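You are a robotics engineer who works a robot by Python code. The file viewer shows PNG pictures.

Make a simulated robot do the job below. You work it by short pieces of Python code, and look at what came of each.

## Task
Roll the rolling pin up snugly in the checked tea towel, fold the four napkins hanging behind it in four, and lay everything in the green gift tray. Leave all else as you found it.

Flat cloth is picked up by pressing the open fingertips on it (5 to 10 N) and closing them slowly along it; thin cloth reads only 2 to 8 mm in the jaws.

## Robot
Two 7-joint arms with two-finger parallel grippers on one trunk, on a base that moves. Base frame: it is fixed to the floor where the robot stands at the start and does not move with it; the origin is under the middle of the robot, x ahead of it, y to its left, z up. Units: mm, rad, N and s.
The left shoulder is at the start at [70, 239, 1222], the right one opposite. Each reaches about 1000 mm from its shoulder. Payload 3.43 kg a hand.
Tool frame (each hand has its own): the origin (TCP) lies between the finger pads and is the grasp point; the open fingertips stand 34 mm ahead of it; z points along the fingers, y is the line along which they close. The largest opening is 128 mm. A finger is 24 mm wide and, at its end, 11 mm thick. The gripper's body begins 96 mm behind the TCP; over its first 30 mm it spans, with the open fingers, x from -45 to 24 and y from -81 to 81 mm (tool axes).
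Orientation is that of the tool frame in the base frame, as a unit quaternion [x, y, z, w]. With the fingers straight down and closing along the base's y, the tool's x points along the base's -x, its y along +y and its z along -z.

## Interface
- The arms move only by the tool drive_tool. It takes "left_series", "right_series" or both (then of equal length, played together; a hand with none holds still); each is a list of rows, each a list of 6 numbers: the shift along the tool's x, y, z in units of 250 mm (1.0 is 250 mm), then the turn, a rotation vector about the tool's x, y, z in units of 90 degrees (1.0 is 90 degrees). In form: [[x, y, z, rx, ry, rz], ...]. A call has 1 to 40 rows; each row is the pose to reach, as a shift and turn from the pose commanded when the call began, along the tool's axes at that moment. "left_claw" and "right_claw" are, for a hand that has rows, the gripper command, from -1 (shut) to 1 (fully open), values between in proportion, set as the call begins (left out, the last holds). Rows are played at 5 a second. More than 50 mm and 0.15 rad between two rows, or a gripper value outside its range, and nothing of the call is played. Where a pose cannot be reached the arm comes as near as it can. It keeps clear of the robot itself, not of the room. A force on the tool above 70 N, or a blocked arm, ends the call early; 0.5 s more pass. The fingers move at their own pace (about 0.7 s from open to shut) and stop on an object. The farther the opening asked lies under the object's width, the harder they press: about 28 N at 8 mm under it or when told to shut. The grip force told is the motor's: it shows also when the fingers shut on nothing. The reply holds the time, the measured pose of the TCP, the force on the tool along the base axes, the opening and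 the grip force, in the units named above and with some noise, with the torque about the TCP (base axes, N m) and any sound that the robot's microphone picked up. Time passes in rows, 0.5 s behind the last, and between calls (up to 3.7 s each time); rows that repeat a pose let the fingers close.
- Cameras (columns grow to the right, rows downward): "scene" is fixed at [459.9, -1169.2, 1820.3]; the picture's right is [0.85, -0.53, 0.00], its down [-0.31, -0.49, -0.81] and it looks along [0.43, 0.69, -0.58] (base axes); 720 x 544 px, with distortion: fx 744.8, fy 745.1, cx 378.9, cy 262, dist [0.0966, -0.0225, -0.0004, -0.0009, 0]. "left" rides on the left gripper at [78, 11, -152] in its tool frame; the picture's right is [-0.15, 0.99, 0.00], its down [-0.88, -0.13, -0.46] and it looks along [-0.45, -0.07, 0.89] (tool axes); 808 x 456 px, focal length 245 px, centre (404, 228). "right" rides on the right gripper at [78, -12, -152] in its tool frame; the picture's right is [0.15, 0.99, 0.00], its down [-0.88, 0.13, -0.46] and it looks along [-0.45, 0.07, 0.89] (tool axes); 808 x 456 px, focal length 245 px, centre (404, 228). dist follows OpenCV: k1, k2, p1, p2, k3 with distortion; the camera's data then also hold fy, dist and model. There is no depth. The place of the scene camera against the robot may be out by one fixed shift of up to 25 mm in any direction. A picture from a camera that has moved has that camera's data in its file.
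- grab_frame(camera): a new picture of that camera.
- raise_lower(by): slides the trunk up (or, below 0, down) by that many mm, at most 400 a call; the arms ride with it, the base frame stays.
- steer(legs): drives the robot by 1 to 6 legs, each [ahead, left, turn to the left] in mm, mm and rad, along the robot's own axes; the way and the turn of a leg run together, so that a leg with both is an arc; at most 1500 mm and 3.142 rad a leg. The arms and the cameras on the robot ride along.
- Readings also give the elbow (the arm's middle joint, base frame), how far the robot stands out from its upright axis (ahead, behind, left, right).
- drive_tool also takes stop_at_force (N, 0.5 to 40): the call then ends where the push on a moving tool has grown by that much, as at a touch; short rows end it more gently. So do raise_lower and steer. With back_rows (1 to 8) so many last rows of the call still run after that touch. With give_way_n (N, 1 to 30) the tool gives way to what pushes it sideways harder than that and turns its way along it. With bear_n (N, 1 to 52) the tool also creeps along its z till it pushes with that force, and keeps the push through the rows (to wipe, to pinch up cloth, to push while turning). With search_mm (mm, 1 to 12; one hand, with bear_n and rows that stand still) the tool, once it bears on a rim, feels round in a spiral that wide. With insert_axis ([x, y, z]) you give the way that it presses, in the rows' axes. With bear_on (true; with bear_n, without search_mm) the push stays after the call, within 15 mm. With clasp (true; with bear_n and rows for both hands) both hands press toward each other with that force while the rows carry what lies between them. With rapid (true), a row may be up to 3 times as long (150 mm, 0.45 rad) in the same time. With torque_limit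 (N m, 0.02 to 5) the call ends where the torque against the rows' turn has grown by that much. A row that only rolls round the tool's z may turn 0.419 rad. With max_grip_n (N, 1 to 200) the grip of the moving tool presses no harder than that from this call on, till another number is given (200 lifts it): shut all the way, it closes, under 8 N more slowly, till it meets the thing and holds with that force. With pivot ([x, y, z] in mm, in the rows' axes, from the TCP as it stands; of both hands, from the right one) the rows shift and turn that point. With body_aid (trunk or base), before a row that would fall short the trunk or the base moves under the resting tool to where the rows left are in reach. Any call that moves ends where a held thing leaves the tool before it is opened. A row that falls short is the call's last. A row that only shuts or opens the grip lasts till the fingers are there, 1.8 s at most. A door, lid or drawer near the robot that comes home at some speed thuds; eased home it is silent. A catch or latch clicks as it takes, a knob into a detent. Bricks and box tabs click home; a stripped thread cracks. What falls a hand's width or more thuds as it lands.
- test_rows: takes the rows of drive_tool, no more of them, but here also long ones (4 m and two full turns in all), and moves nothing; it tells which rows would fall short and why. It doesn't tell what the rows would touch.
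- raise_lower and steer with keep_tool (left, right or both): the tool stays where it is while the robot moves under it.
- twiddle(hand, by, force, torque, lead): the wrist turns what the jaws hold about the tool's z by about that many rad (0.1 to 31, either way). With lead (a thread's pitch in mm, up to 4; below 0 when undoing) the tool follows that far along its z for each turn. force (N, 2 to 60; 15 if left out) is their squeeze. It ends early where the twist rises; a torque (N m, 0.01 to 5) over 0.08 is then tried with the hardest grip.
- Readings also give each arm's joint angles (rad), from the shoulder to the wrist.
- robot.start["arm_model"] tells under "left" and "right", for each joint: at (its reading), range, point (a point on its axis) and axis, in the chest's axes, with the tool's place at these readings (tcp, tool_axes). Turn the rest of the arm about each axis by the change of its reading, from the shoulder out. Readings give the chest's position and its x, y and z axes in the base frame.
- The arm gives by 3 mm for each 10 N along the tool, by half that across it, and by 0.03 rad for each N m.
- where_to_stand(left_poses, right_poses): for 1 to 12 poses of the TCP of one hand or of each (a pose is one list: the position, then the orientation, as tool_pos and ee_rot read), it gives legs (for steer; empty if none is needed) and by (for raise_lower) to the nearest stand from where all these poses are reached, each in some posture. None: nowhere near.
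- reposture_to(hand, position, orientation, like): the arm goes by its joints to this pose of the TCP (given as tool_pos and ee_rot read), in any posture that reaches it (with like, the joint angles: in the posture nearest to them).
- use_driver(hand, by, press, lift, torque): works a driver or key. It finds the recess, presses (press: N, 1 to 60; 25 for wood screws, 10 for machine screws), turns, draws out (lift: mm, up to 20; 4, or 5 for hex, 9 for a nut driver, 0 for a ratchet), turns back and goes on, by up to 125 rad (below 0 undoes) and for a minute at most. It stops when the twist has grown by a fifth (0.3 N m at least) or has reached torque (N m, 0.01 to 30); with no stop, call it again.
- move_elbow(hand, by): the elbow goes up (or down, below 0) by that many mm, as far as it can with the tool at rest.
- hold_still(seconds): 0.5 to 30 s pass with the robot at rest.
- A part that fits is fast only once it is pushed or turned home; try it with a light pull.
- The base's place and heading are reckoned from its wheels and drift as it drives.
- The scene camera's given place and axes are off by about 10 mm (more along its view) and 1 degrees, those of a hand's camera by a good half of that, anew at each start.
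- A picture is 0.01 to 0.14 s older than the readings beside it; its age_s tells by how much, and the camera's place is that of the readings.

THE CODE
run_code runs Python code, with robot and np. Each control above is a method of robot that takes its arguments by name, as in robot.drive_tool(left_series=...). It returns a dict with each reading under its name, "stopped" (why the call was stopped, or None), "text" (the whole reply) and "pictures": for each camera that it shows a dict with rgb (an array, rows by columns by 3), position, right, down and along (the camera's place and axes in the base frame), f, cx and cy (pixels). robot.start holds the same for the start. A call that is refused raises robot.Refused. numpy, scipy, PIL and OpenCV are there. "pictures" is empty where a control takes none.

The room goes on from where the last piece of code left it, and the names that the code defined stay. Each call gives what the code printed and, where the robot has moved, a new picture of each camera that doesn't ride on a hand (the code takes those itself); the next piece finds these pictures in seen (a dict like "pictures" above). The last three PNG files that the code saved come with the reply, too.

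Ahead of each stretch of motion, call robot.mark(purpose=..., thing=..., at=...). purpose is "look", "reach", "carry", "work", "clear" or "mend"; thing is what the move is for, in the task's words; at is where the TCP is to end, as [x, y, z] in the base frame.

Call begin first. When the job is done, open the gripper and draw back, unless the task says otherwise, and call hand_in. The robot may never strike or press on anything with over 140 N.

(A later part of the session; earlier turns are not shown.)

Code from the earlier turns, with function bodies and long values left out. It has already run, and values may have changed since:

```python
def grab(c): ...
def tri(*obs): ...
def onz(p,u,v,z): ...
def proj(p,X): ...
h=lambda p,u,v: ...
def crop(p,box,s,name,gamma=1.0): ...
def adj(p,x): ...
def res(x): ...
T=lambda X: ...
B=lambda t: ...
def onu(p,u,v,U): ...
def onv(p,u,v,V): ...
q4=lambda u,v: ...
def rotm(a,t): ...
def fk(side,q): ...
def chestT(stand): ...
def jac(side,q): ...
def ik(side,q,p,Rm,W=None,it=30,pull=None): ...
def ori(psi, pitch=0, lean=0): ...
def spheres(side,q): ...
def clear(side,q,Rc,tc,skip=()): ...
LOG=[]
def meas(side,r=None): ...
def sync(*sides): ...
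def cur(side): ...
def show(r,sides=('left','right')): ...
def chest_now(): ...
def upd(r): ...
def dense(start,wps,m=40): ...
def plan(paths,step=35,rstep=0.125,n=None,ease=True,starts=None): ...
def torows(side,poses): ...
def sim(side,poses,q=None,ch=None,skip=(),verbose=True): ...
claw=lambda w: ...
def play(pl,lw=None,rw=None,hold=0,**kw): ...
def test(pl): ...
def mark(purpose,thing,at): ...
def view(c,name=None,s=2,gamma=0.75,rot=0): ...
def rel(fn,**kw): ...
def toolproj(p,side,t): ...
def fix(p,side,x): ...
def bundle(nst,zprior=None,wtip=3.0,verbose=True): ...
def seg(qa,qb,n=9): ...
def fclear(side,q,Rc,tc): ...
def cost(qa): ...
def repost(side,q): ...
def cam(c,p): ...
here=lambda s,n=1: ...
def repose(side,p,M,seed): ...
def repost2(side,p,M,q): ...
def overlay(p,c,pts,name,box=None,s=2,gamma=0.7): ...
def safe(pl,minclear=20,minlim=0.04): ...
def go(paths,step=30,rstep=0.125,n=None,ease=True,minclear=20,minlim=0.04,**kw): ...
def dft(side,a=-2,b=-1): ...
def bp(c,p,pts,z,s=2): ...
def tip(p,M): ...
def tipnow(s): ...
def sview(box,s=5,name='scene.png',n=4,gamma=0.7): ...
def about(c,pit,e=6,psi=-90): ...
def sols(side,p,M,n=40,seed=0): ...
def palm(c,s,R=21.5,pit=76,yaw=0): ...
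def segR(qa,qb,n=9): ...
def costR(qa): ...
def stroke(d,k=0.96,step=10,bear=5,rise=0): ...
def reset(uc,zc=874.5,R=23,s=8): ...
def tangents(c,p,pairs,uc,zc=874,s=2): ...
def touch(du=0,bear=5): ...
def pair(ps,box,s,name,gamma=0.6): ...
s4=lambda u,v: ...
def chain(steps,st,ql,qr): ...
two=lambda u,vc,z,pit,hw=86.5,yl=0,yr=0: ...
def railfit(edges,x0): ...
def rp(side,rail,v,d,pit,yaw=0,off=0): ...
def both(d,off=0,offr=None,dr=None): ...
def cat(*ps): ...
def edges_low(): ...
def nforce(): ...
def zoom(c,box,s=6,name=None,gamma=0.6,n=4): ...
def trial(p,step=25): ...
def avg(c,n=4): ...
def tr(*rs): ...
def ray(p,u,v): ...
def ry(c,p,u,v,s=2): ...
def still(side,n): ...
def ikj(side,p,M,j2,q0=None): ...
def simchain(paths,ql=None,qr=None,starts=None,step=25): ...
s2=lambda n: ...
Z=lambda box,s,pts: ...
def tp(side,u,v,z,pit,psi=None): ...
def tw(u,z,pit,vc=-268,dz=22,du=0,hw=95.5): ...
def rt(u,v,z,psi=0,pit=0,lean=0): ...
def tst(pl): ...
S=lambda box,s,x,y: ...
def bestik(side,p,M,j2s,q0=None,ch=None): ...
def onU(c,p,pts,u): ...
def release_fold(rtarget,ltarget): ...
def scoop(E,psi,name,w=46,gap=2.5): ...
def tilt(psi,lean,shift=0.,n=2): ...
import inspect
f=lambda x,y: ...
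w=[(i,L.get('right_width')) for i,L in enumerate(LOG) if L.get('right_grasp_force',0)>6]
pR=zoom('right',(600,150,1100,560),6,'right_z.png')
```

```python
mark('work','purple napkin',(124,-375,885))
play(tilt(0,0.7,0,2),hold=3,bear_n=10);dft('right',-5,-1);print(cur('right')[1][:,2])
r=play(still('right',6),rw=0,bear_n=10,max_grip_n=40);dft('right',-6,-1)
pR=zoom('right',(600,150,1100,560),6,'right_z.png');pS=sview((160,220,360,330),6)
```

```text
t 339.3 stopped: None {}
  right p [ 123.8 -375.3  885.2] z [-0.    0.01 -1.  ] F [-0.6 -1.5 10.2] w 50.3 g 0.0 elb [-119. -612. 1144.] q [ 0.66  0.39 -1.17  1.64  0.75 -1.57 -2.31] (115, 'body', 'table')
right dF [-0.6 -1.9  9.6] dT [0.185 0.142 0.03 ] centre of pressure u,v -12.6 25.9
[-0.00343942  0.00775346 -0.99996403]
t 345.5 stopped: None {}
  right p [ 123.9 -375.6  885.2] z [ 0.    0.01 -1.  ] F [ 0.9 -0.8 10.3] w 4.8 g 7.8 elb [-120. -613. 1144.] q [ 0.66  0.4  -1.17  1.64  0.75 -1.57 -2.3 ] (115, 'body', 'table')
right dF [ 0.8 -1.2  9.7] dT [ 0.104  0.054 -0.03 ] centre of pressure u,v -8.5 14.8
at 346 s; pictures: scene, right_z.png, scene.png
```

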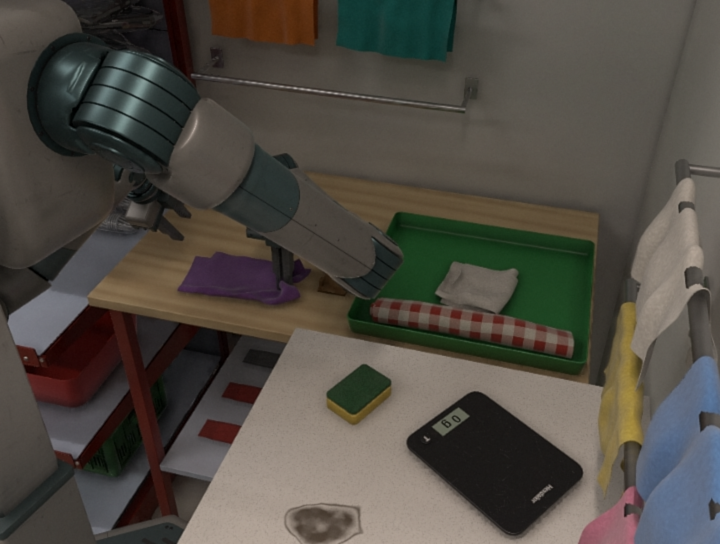

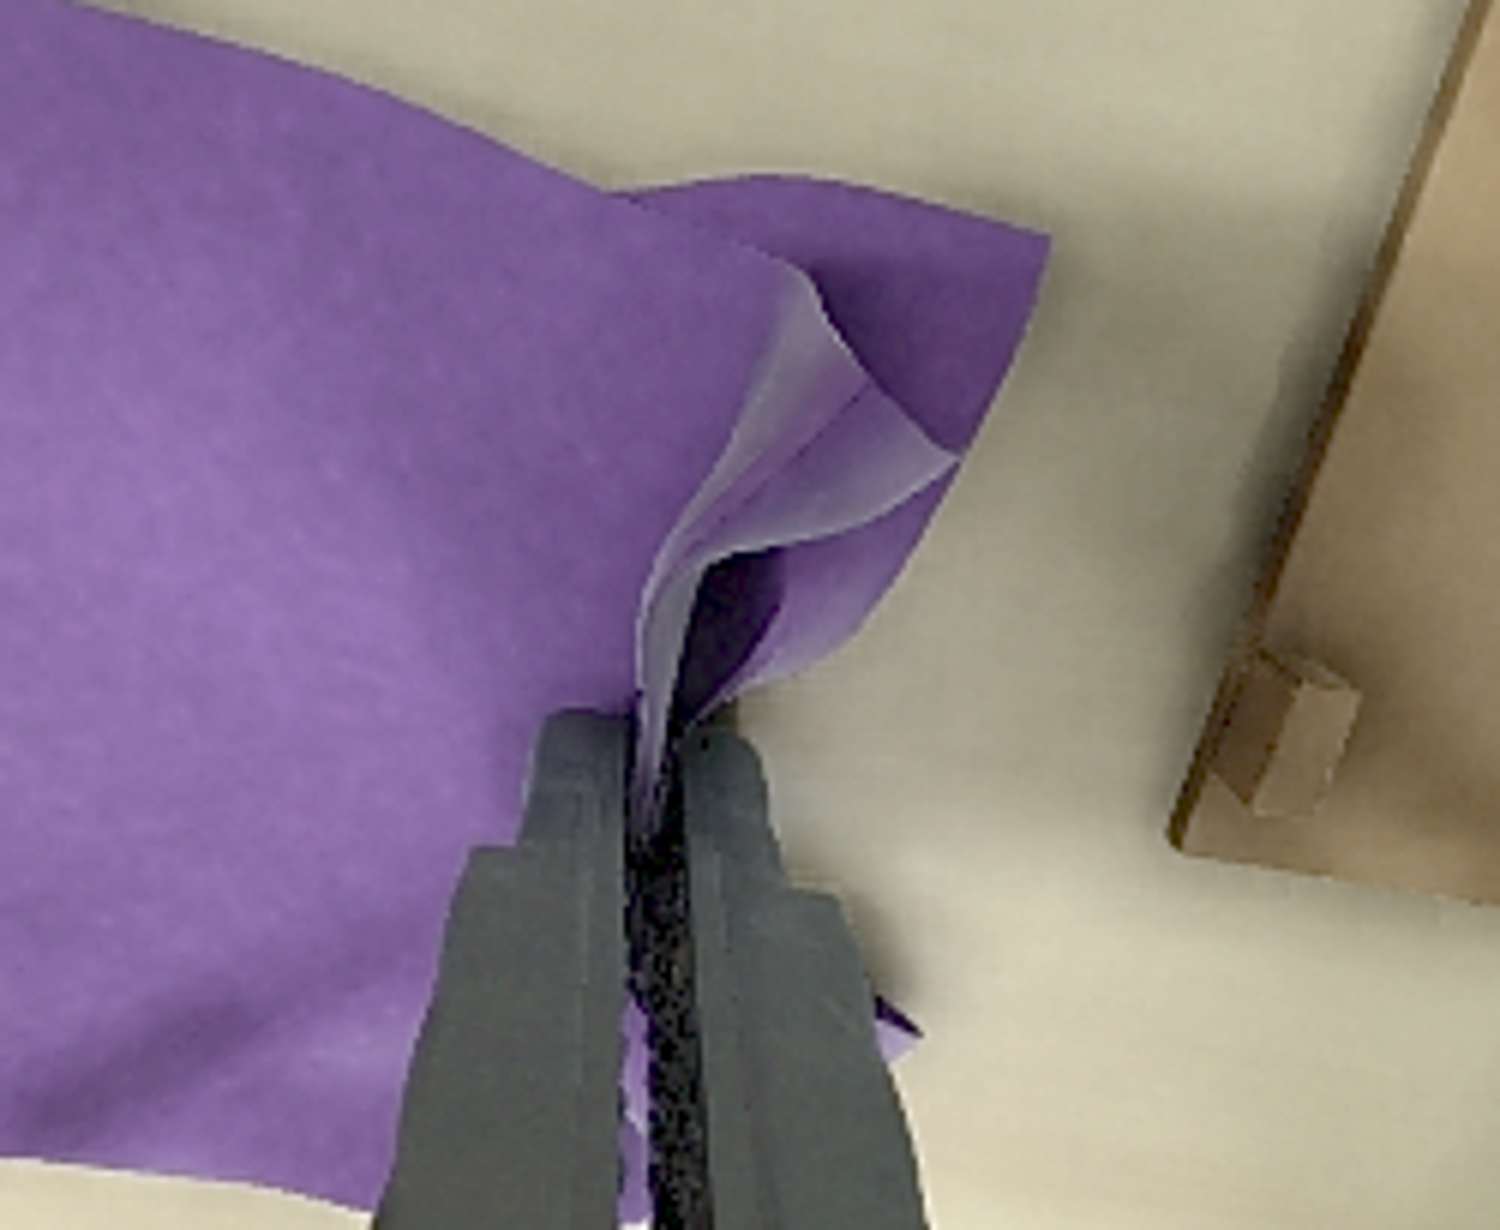

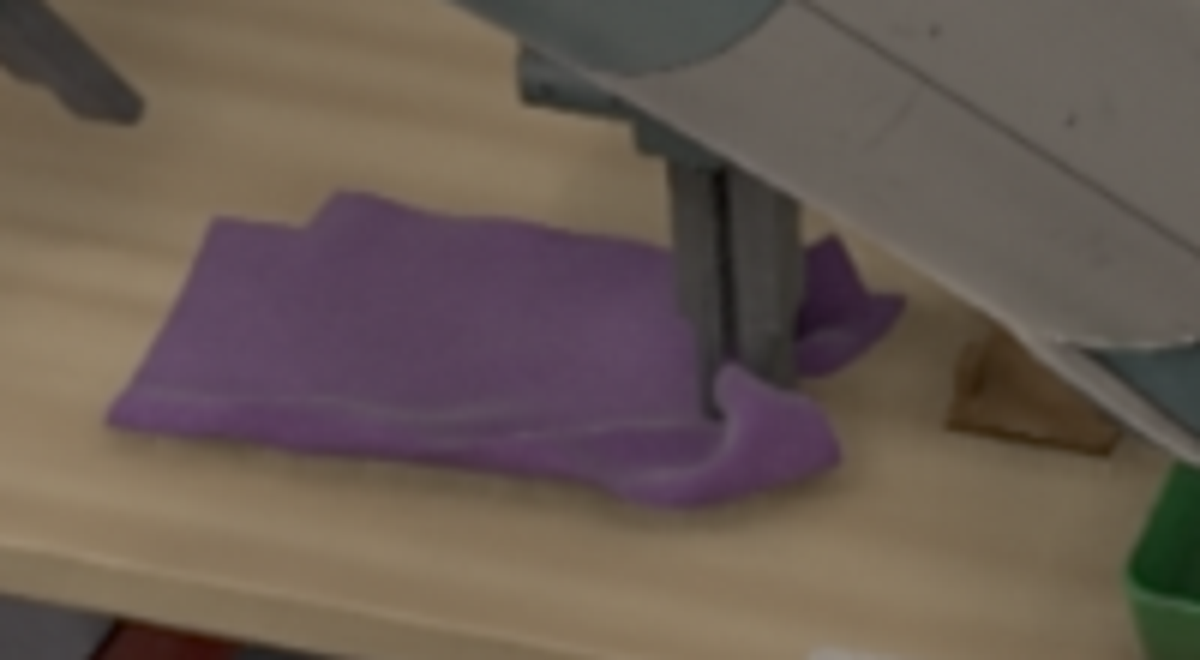

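```python
print(LOG[-1]['text'][:900] if 'text' in LOG[-1] else '')
mark('carry','purple napkin',(135,-378,950))
pl=plan({'right':[rt(134,-377,916,0,0,0)]},step=14);pl['right']=[cur('right')]*2+pl['right']
play(pl,rw=0,max_grip_n=24)
pR=view('right');pS=sview((160,200,360,330),6)
```

```text
clock: 345.5
left_tool_pos: [784.5, 134.6, 972.9]
left_ee_rot: [0.386, 0.875, 0.266, 0.119]
left_contact_force: [-0.9, -1.0, -0.7]
left_mean force: [-0.78, -0.9, -0.53]
left_ft_torque: [0.18, -0.2, 0.02]
left_width: 40.3
left_grasp_force: 0.1
left_joint angles: [-0.154, -0.115, -0.321, 2.197, -0.415, -1.529, -1.187]
left_elbow: [387.0, -40.0, 1034.0]
right_tool_pos: [935.1, -40.9, 885.2]
right_ee_rot: [0.931, 0.364, -0.001, -0.006]
right_contact_force: [1.2, 0.0, 10.3]
right_mean force: [1.27, -0.03, 10.2]
right_ft_torque: [0.01, 0.07, -0.02]
right_width: 4.8
right_grasp_force: 7.8
right_joint angles: [0.656, 0.398, -1.171, 1.644, 0.754, -1.567, -2.304]
right_elbow: [916.0, -381.0, 1144.0]
right joints allow a turn about the tool's z of: [3.665, -0.873]
trunk travel left (down, up): [-938.0, 2.0]
robot x, y, heading: [447.7, -215.2, 0.515]
stands out: [610.0, 300.0, 300.0, 460.0]
chest p
t 347.6 stopped: None {}
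  right p [ 133.3 -376.8  946.5] z [-0.01 -0.   -1.  ] F [ 0.1 -0.4  0.3] w 2.8 g 25.3 elb [ -99. -622. 1165.] q [ 0.73  0.4  -1.15  1.74  0.83 -1.7  -2.26] (174, 'body', 'tray')
at 348 s; pictures: scene, right.png, scene.png
```

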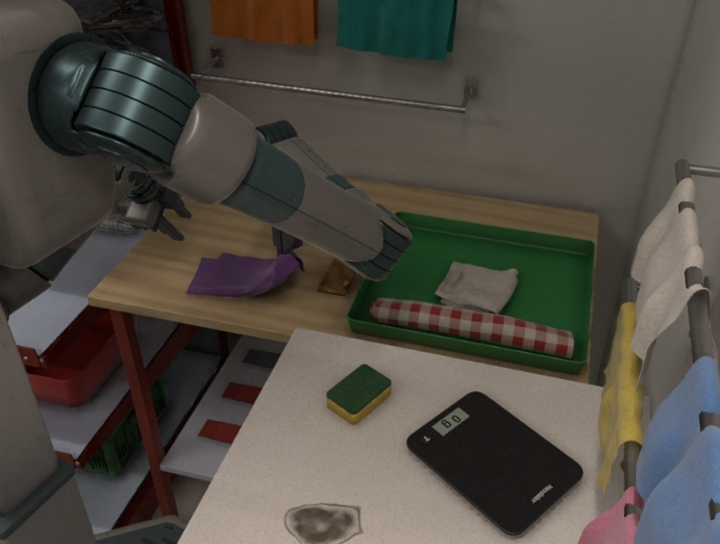

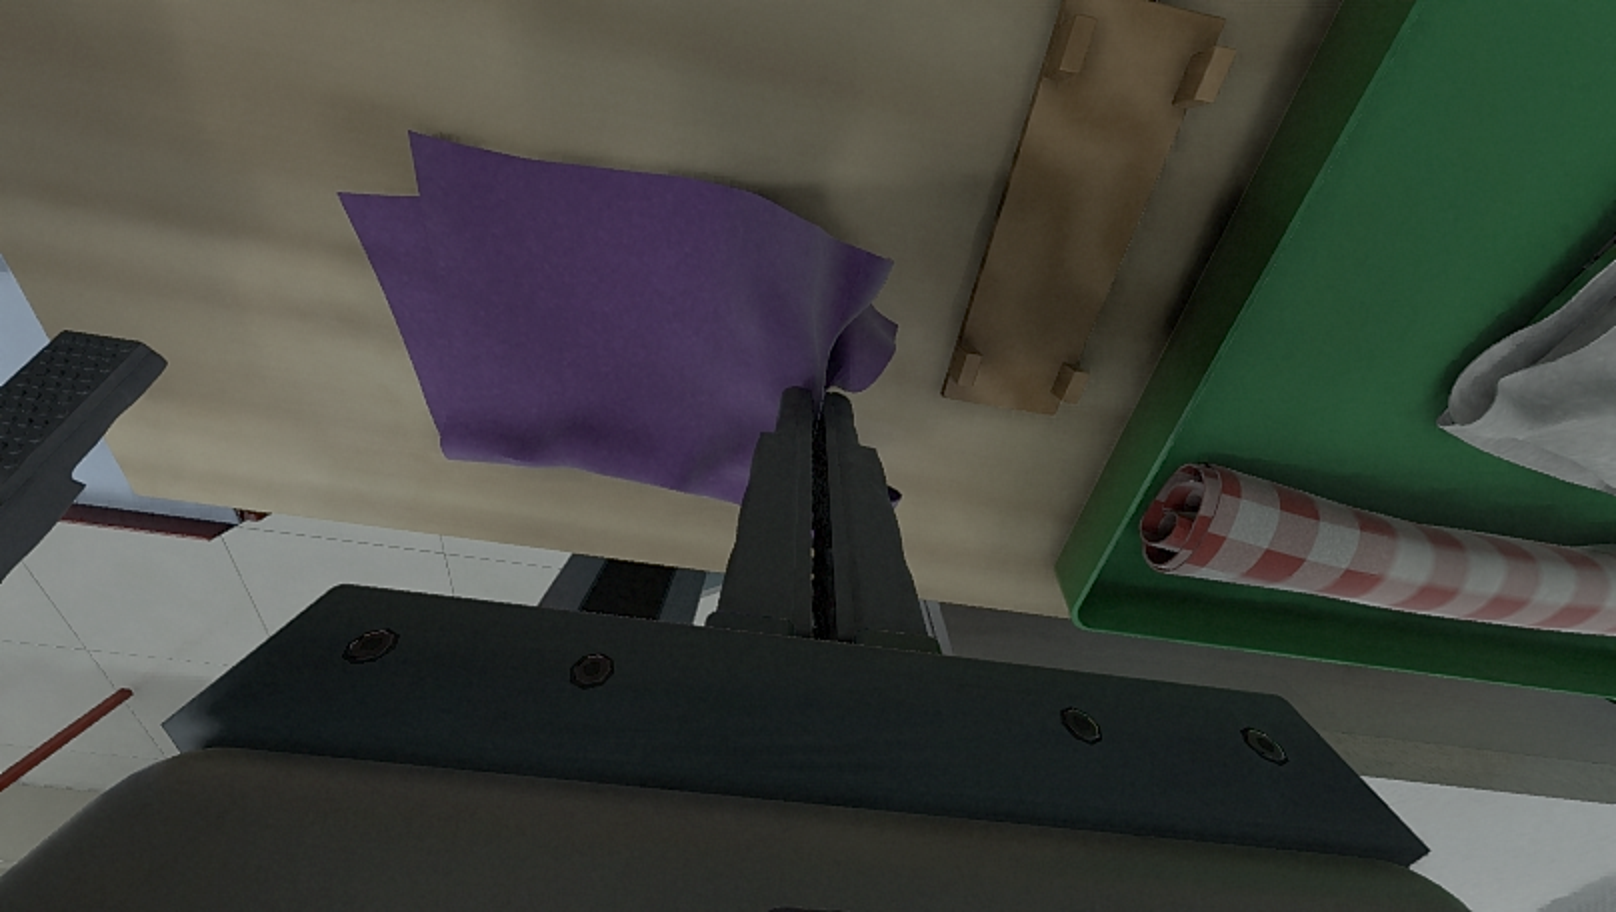

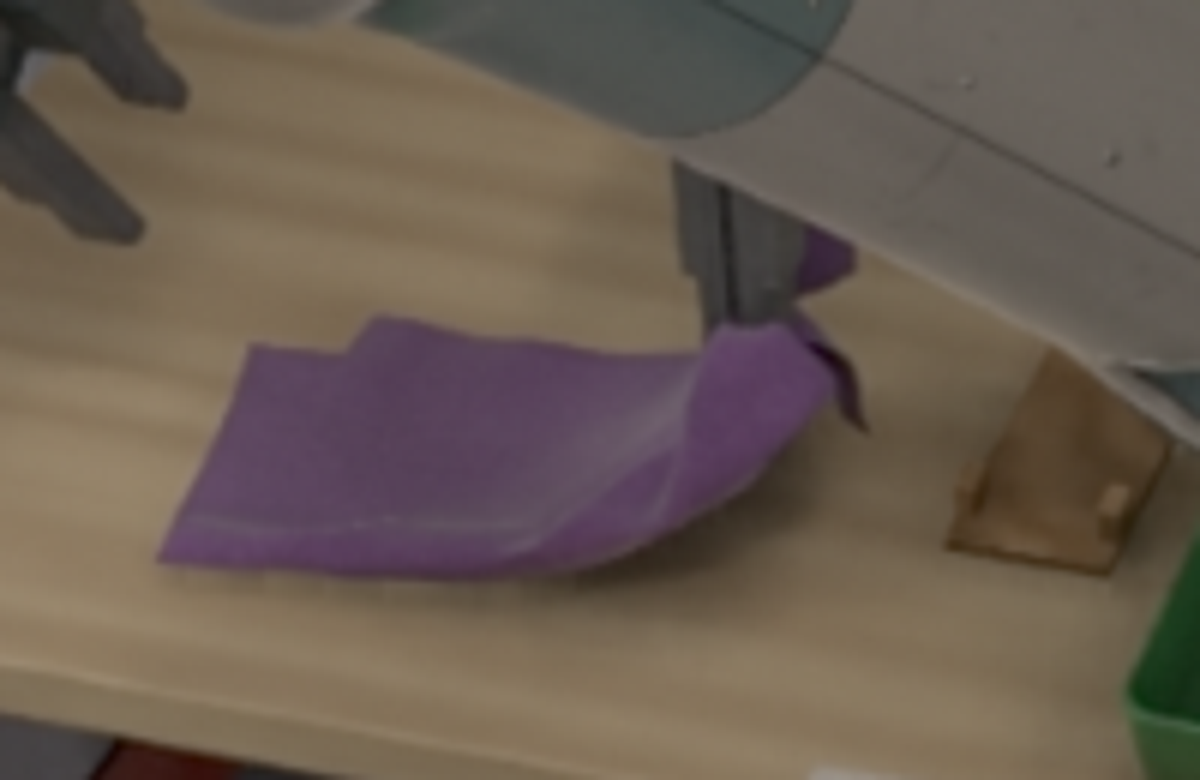

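```python
mark('carry','purple napkin',(165,-700,1020))
go({'right':[rt(142,-385,985,0,0,-4),rt(152,-415,1040,0,2,-8)]},step=24,minlim=0.02)
pR=view('right');pS=sview((160,150,400,330),5);pL=view('left')
```

```text
sim right 7 q [ 0.91  0.42 -1.1   1.88  0.91 -1.97 -2.18] elb [ -56. -637. 1222.] err 0.0 lim 0.03 (183, 'body', 'tray')
t 349.9 stopped: None {}
  right p [ 150.8 -409.1 1070.7] z [ 0.03 -0.14 -0.99] F [-0.1  0.1 -0.1] w 2.8 g 25.4 elb [ -32. -665. 1285.] q [ 1.1   0.48 -1.37  1.89  1.07 -1.79 -2.03] (174, 'up', 'rwall')
at 350 s; pictures: scene, right.png, scene.png, left.png
```

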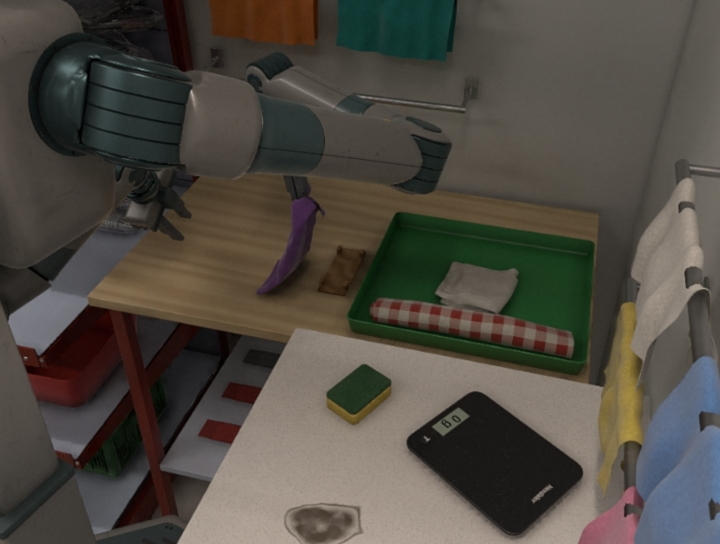

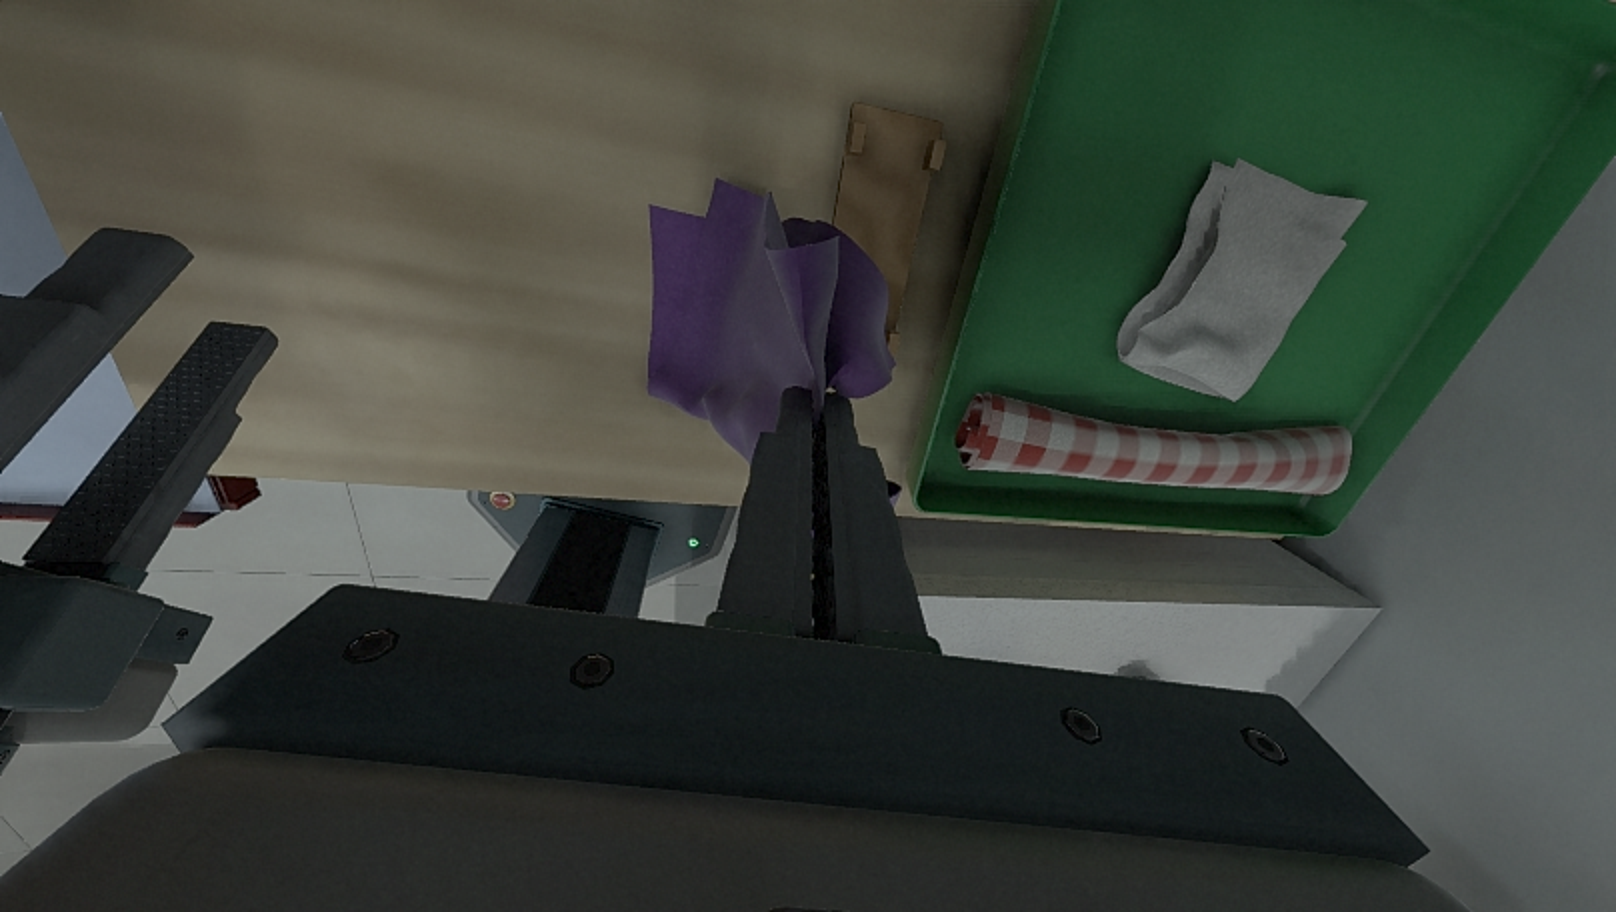

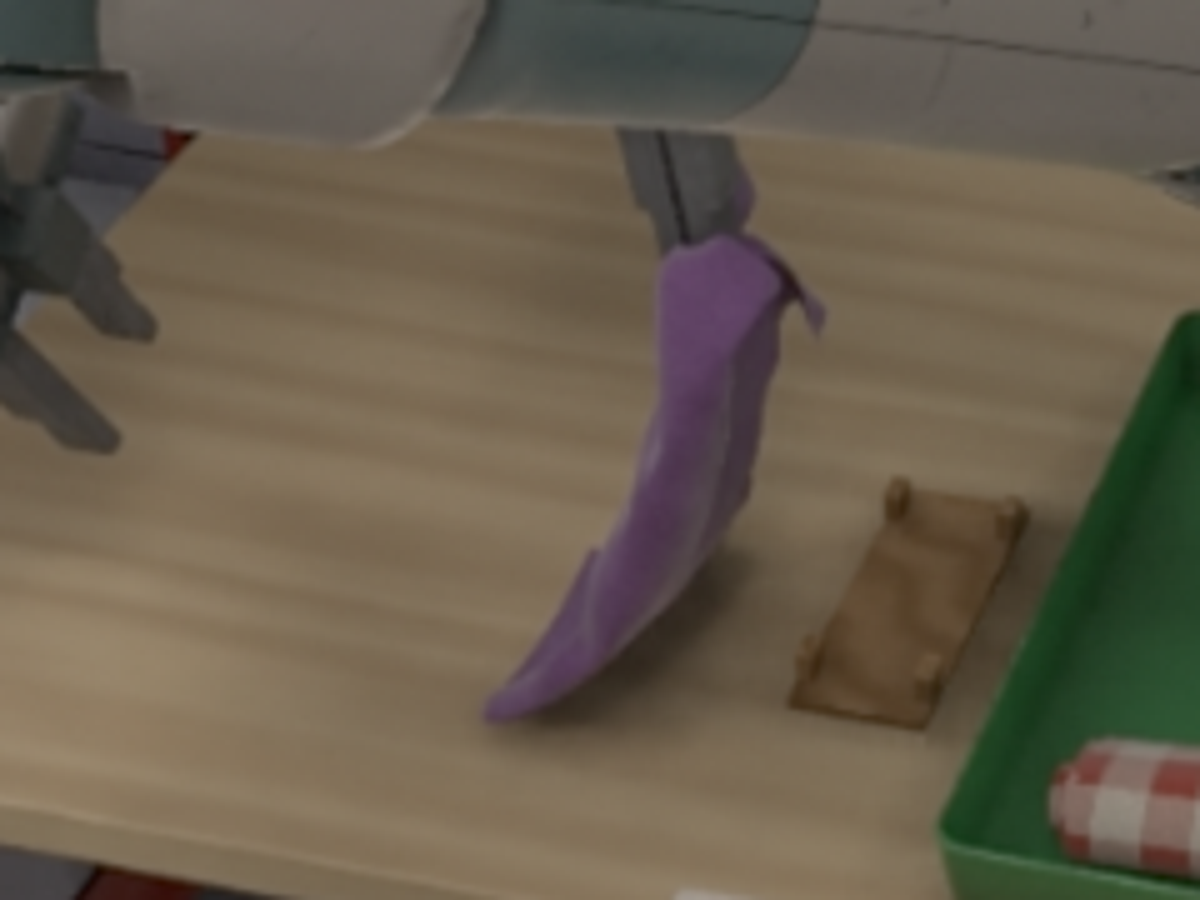

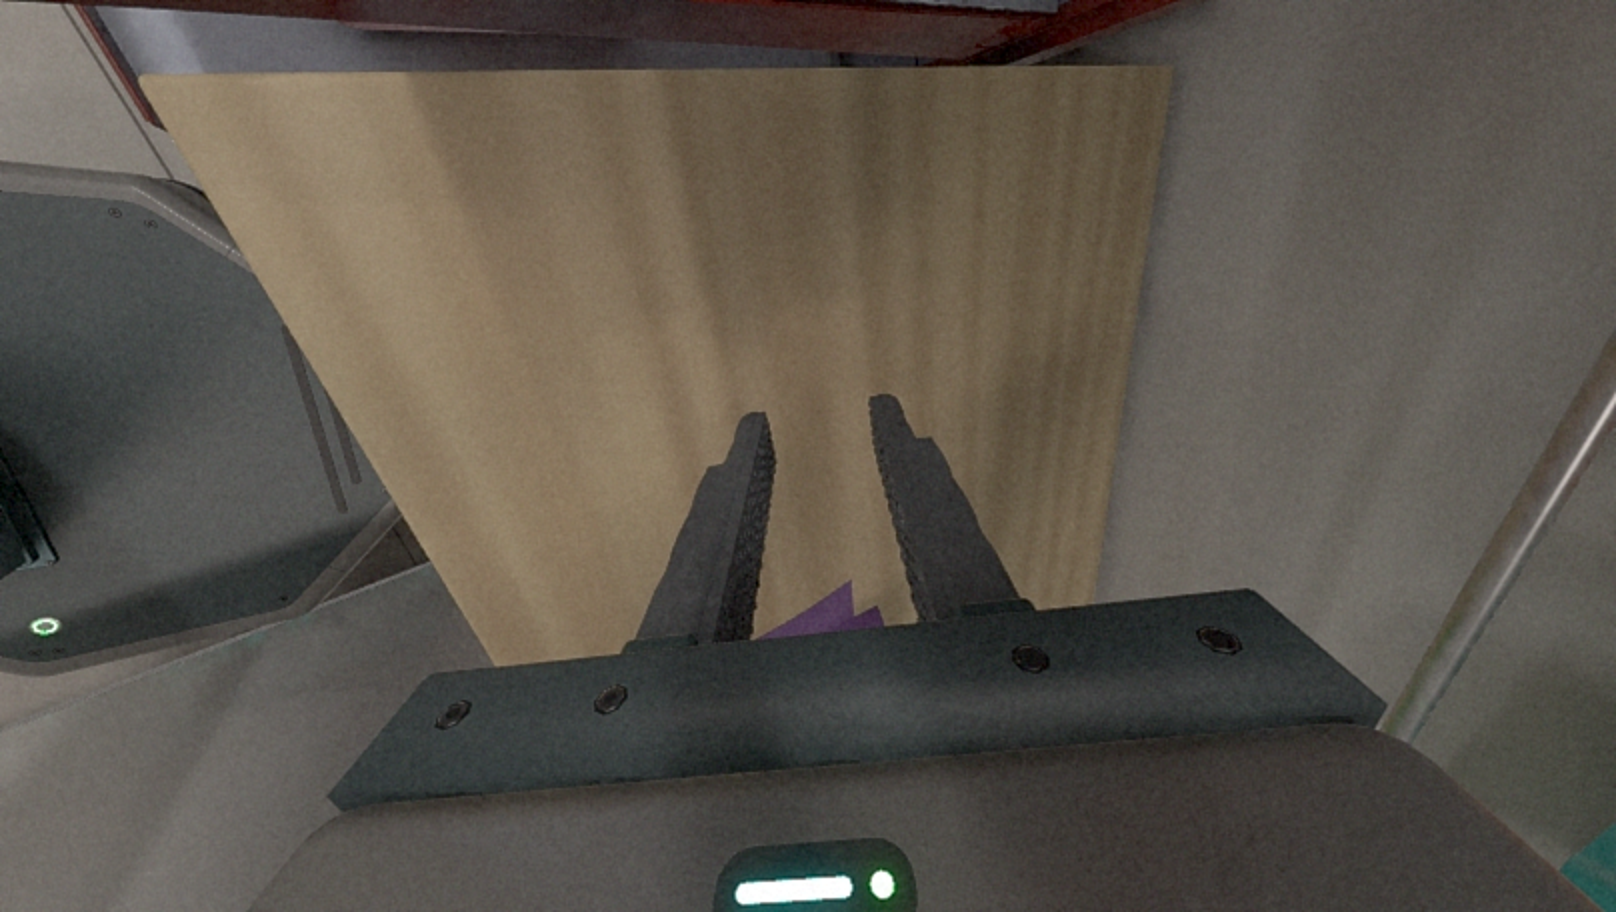

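```python
print('lower far-left',bp('right',pR,[(649,205)],851),bp('left',pL,[(851,581)],851))
print('top far-left',bp('right',pR,[(716,178)],853),bp('left',pL,[(878,605)],853))
print('near-left',bp('right',pR,[(648,390)],855))
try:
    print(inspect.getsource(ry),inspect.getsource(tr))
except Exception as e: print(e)
print(tr(ry('right',pR,716,178),ry('left',pL,878,605)))
print(tr(ry('right',pR,649,205),ry('left',pL,851,581)))
pZ=zoom('right',(600,140,940,520),7,'right_z.png',gamma=0.5,n=8)
```

```text
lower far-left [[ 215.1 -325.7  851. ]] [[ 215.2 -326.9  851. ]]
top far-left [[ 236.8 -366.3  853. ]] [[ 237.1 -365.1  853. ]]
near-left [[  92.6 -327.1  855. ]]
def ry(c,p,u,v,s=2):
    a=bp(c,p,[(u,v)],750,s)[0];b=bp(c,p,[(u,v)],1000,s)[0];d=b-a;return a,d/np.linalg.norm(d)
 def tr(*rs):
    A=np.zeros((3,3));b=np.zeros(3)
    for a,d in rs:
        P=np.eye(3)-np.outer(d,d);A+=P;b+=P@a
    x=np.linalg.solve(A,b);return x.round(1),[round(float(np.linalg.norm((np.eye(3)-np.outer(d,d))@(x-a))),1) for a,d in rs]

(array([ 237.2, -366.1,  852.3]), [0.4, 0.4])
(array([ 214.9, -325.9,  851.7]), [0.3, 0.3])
at 350 s; pictures: right_z.png
```

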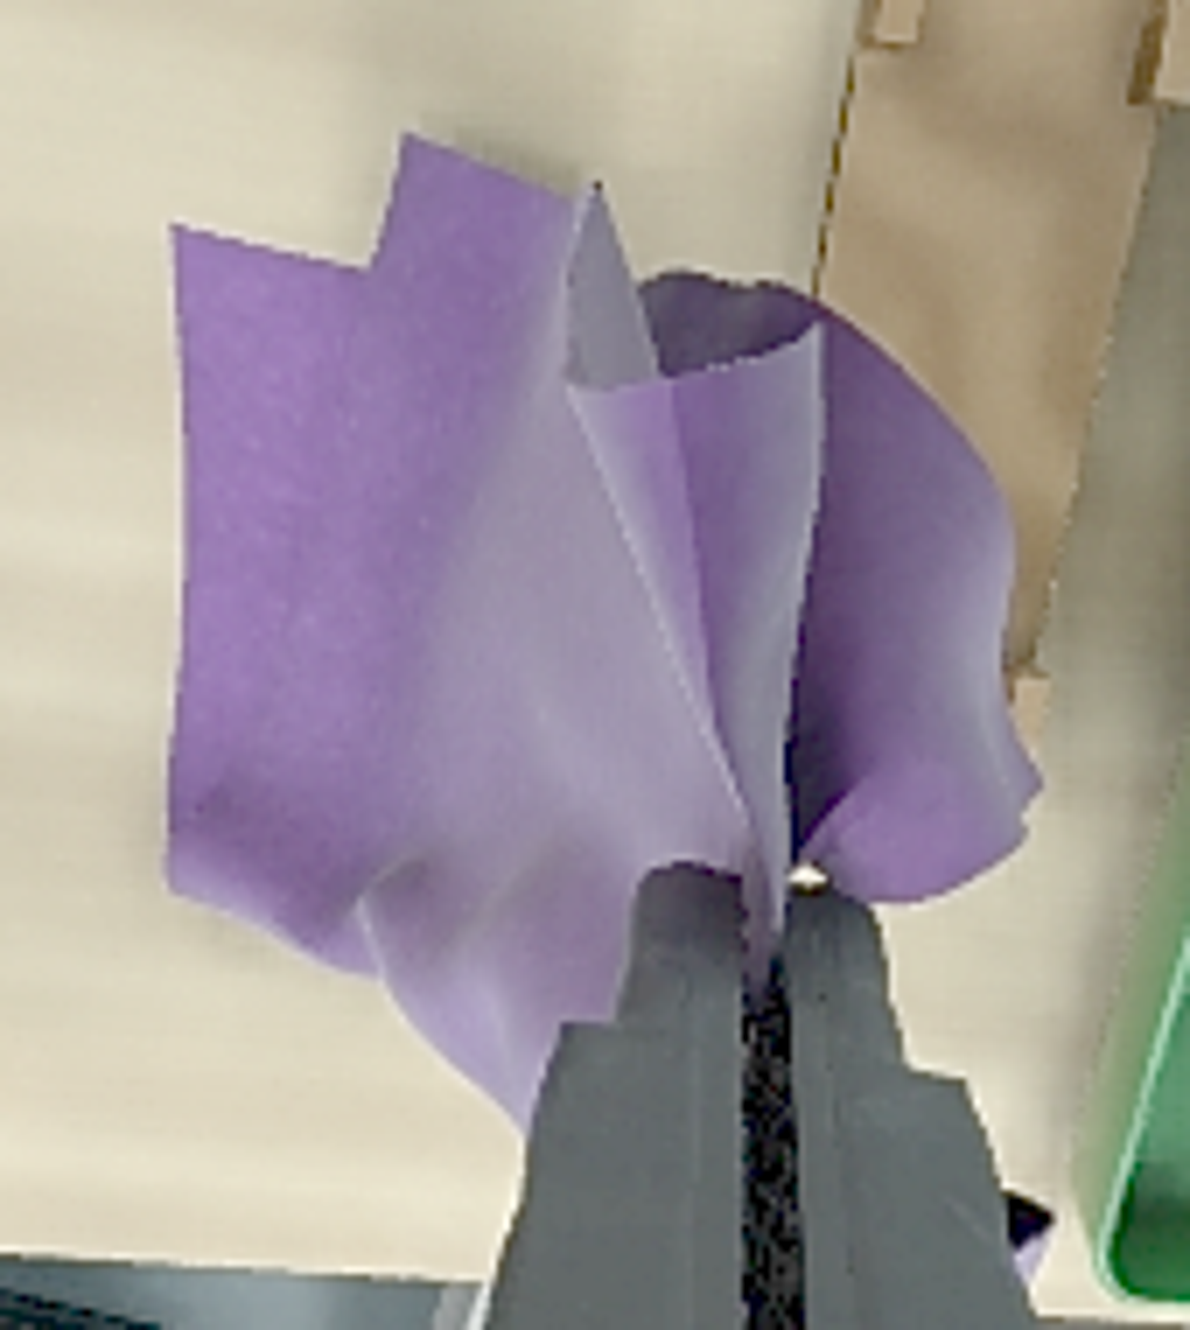

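```python
def lt(u,v,z,psi=90,pit=30,lean=0):
    M=ori(psi,pit,lean);return (np.array([u,v,z],float)-34*M[:,2],M)
for psi,pit,lean in [(90,30,0),(90,15,0),(90,5,0),(90,20,-15),(45,10,-10),(0,5,-25)]:
    print(psi,pit,lean)
    pl=plan({'left':[lt(160,-300,915,(90+psi)/2,(34+pit)/2,lean/2),lt(160,-365,875,psi,pit,lean),lt(160,-365,853,psi,pit,lean),lt(160,-175,853,psi,pit,lean),lt(235,-175,853,psi,pit,lean),lt(235,-130,853,psi,pit,lean)]},step=30)
    safe(pl,0,0)
```

```text
90 30 0
 sim left 20 q [ 0.02 -0.05 -0.22  1.81 -0.26 -1.36 -1.14] elb [-202.   11. 1031.] err 0.0 lim 0.0 (66, 'fore', 'shA')
90 15 0
 sim left 20 q [ 0.16 -0.07 -0.14  1.71 -0.14 -1.64 -1.22] elb [-143.  -10. 1042.] err 0.2 lim 0.0 (52, 'fore', 'shA')
left hand would fall short: row 8 (row 8: the arm would meet the other arm; short by 6.0 mm and 0.017 rad; another posture of the arm reaches the last pose; with body_aid the robot looks for a place from which the rows are in reach)
90 5 0
 sim left 20 q [ 0.27 -0.07 -0.11  1.59 -0.07 -1.78 -1.24] elb [-101.  -20. 1055.] err 0.4 lim 0.0 (44, 'fore', 'shA')
left hand would fall short: row 7, 8, 9, 10, 11 (row 7: the arm would meet the robot's body; short by 27.0 mm and 0.087 rad; another posture of the arm reaches the last pose; with body_aid the robot looks for a place from which the rows are in reach)
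90 20 -15
 sim left 20 q [ 0.07  0.   -0.05  1.79  0.16 -1.46 -1.32] elb [-173.   31. 1033.] err 0.0 lim 0.05 (12, 'fore', 'shA')
45 10 -10
 sim left 21 q [ 0.2   0.12 -0.22  1.69  0.25 -1.63 -1.88] elb [-109.   63. 1048.] err 0.0 lim 0.17 (-20, 'fore', 'shA')
left hand would fall short: row 9, 10 (row 9: the arm would meet the robot's body; short by 21.0 mm and 0.122 rad; another posture of the arm reaches the last pose; with body_aid the robot looks for a place from which the rows are in reach)
0 5 -25
 sim left 25 q [ 0.27  0.42 -0.43  1.62  0.79 -1.37 -2.53] elb [ -66.  173. 1084.] err 0.0 lim 0.29 (-52, 'fore', 'shA')
at 350 s; pictures: scene
```

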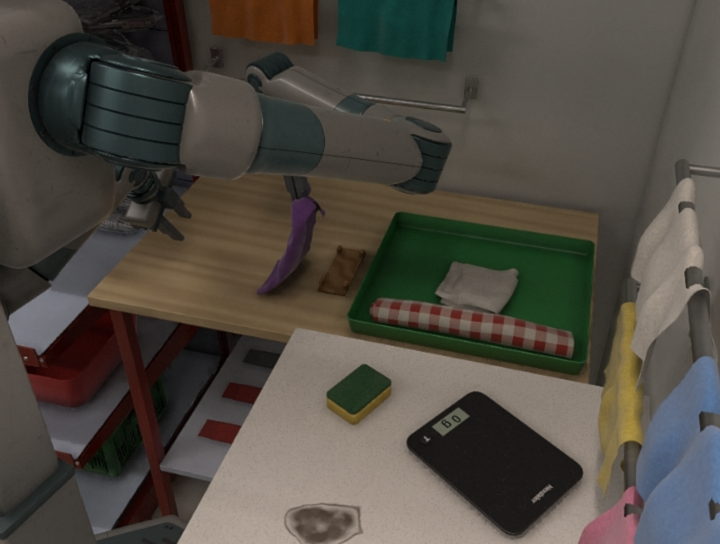

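```python
W1=[rt(165,-405,1085,0,5,-6),rt(230,-340,1102,0,10,-2),rt(310,-240,1102,0,10,0),rt(345,-140,1095,0,8,0)]
pl=plan({'right':W1},step=28);print(safe(pl))
W2=[rt(345,-165,1065,0,7,-2),rt(345,-225,1020,0,5,-6),rt(345,-290,955,0,3,-8),rt(345,-345,895,0,1,-4),rt(345,-368,856,0,0,0)]
pl=plan({'right':W1+W2},step=30);print(len(pl['right']));print(safe(pl))
for pit in (30,15,5):
    pl=plan({'left':[lt(300,-170,920,90,(34+pit)/2),lt(430,-215,875,90,pit),lt(430,-215,853,90,pit),lt(430,-160,853,90,pit)]},step=30);print(pit,safe(pl,0,0))
```

```text
sim right 15 q [ 1.28 -0.23 -1.32  0.93  1.05 -1.56 -2.26] elb [  72. -382. 1349.] err 0.0 lim 0.17 (129, 'body', 'brB')
True
25
 sim right 25 q [ 1.06 -0.12 -1.33  0.35  1.11 -1.2  -2.87] elb [  40. -423. 1261.] err 0.0 lim 0.13 (118, 'body', 'table')
True
 sim left 14 q [ 0.48 -0.07 -0.12  1.16 -0.2  -1.16 -1.17] elb [ -21.  -39. 1095.] err 0.0 lim 0.26 (23, 'up', 'shA')
30 True
 sim left 14 q [ 0.67 -0.09 -0.04  0.91 -0.13 -1.33 -1.25] elb [  40.  -56. 1143.] err 0.0 lim 0.25 (41, 'up', 'shA')
15 True
 sim left 14 q [ 0.85 -0.08  0.02  0.58 -0.09 -1.35 -1.28] elb [  92.  -65. 1201.] err 0.0 lim 0.24 (39, 'up', 'shB')
5 True
at 350 s; pictures: scene
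```

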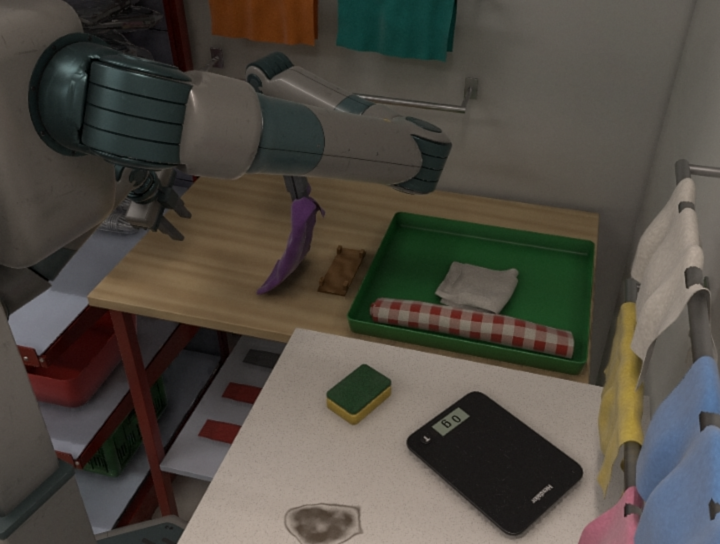

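```python
mark('mend','purple napkin',(305,-365,888))
W1=[rt(162,-405,1085,0,5,-6),rt(220,-345,1102,0,10,-2),rt(285,-245,1102,0,9,0),rt(305,-140,1098,0,6,0)]
go({'right':W1},step=24)
pR=view('right');pS=sview((130,100,370,300),5);pL=view('left')
```

```text
sim right 16 q [ 1.26 -0.18 -1.32  1.12  1.07 -1.64 -2.15] elb [  70. -406. 1337.] err 0.0 lim 0.21 (127, 'body', 'brB')
t 353.9 stopped: None {}
  right p [ 301.8 -137.7 1126.3] z [ 0.1  -0.01 -0.99] F [ 0.9 -0.5  0.5] w 2.8 g 25.7 elb [  74. -408. 1344.] q [ 1.28 -0.18 -1.37  1.13  1.11 -1.61 -2.12] (104, 'cam', 'napk')
at 355 s; pictures: scene, right.png, scene.png, left.png
```

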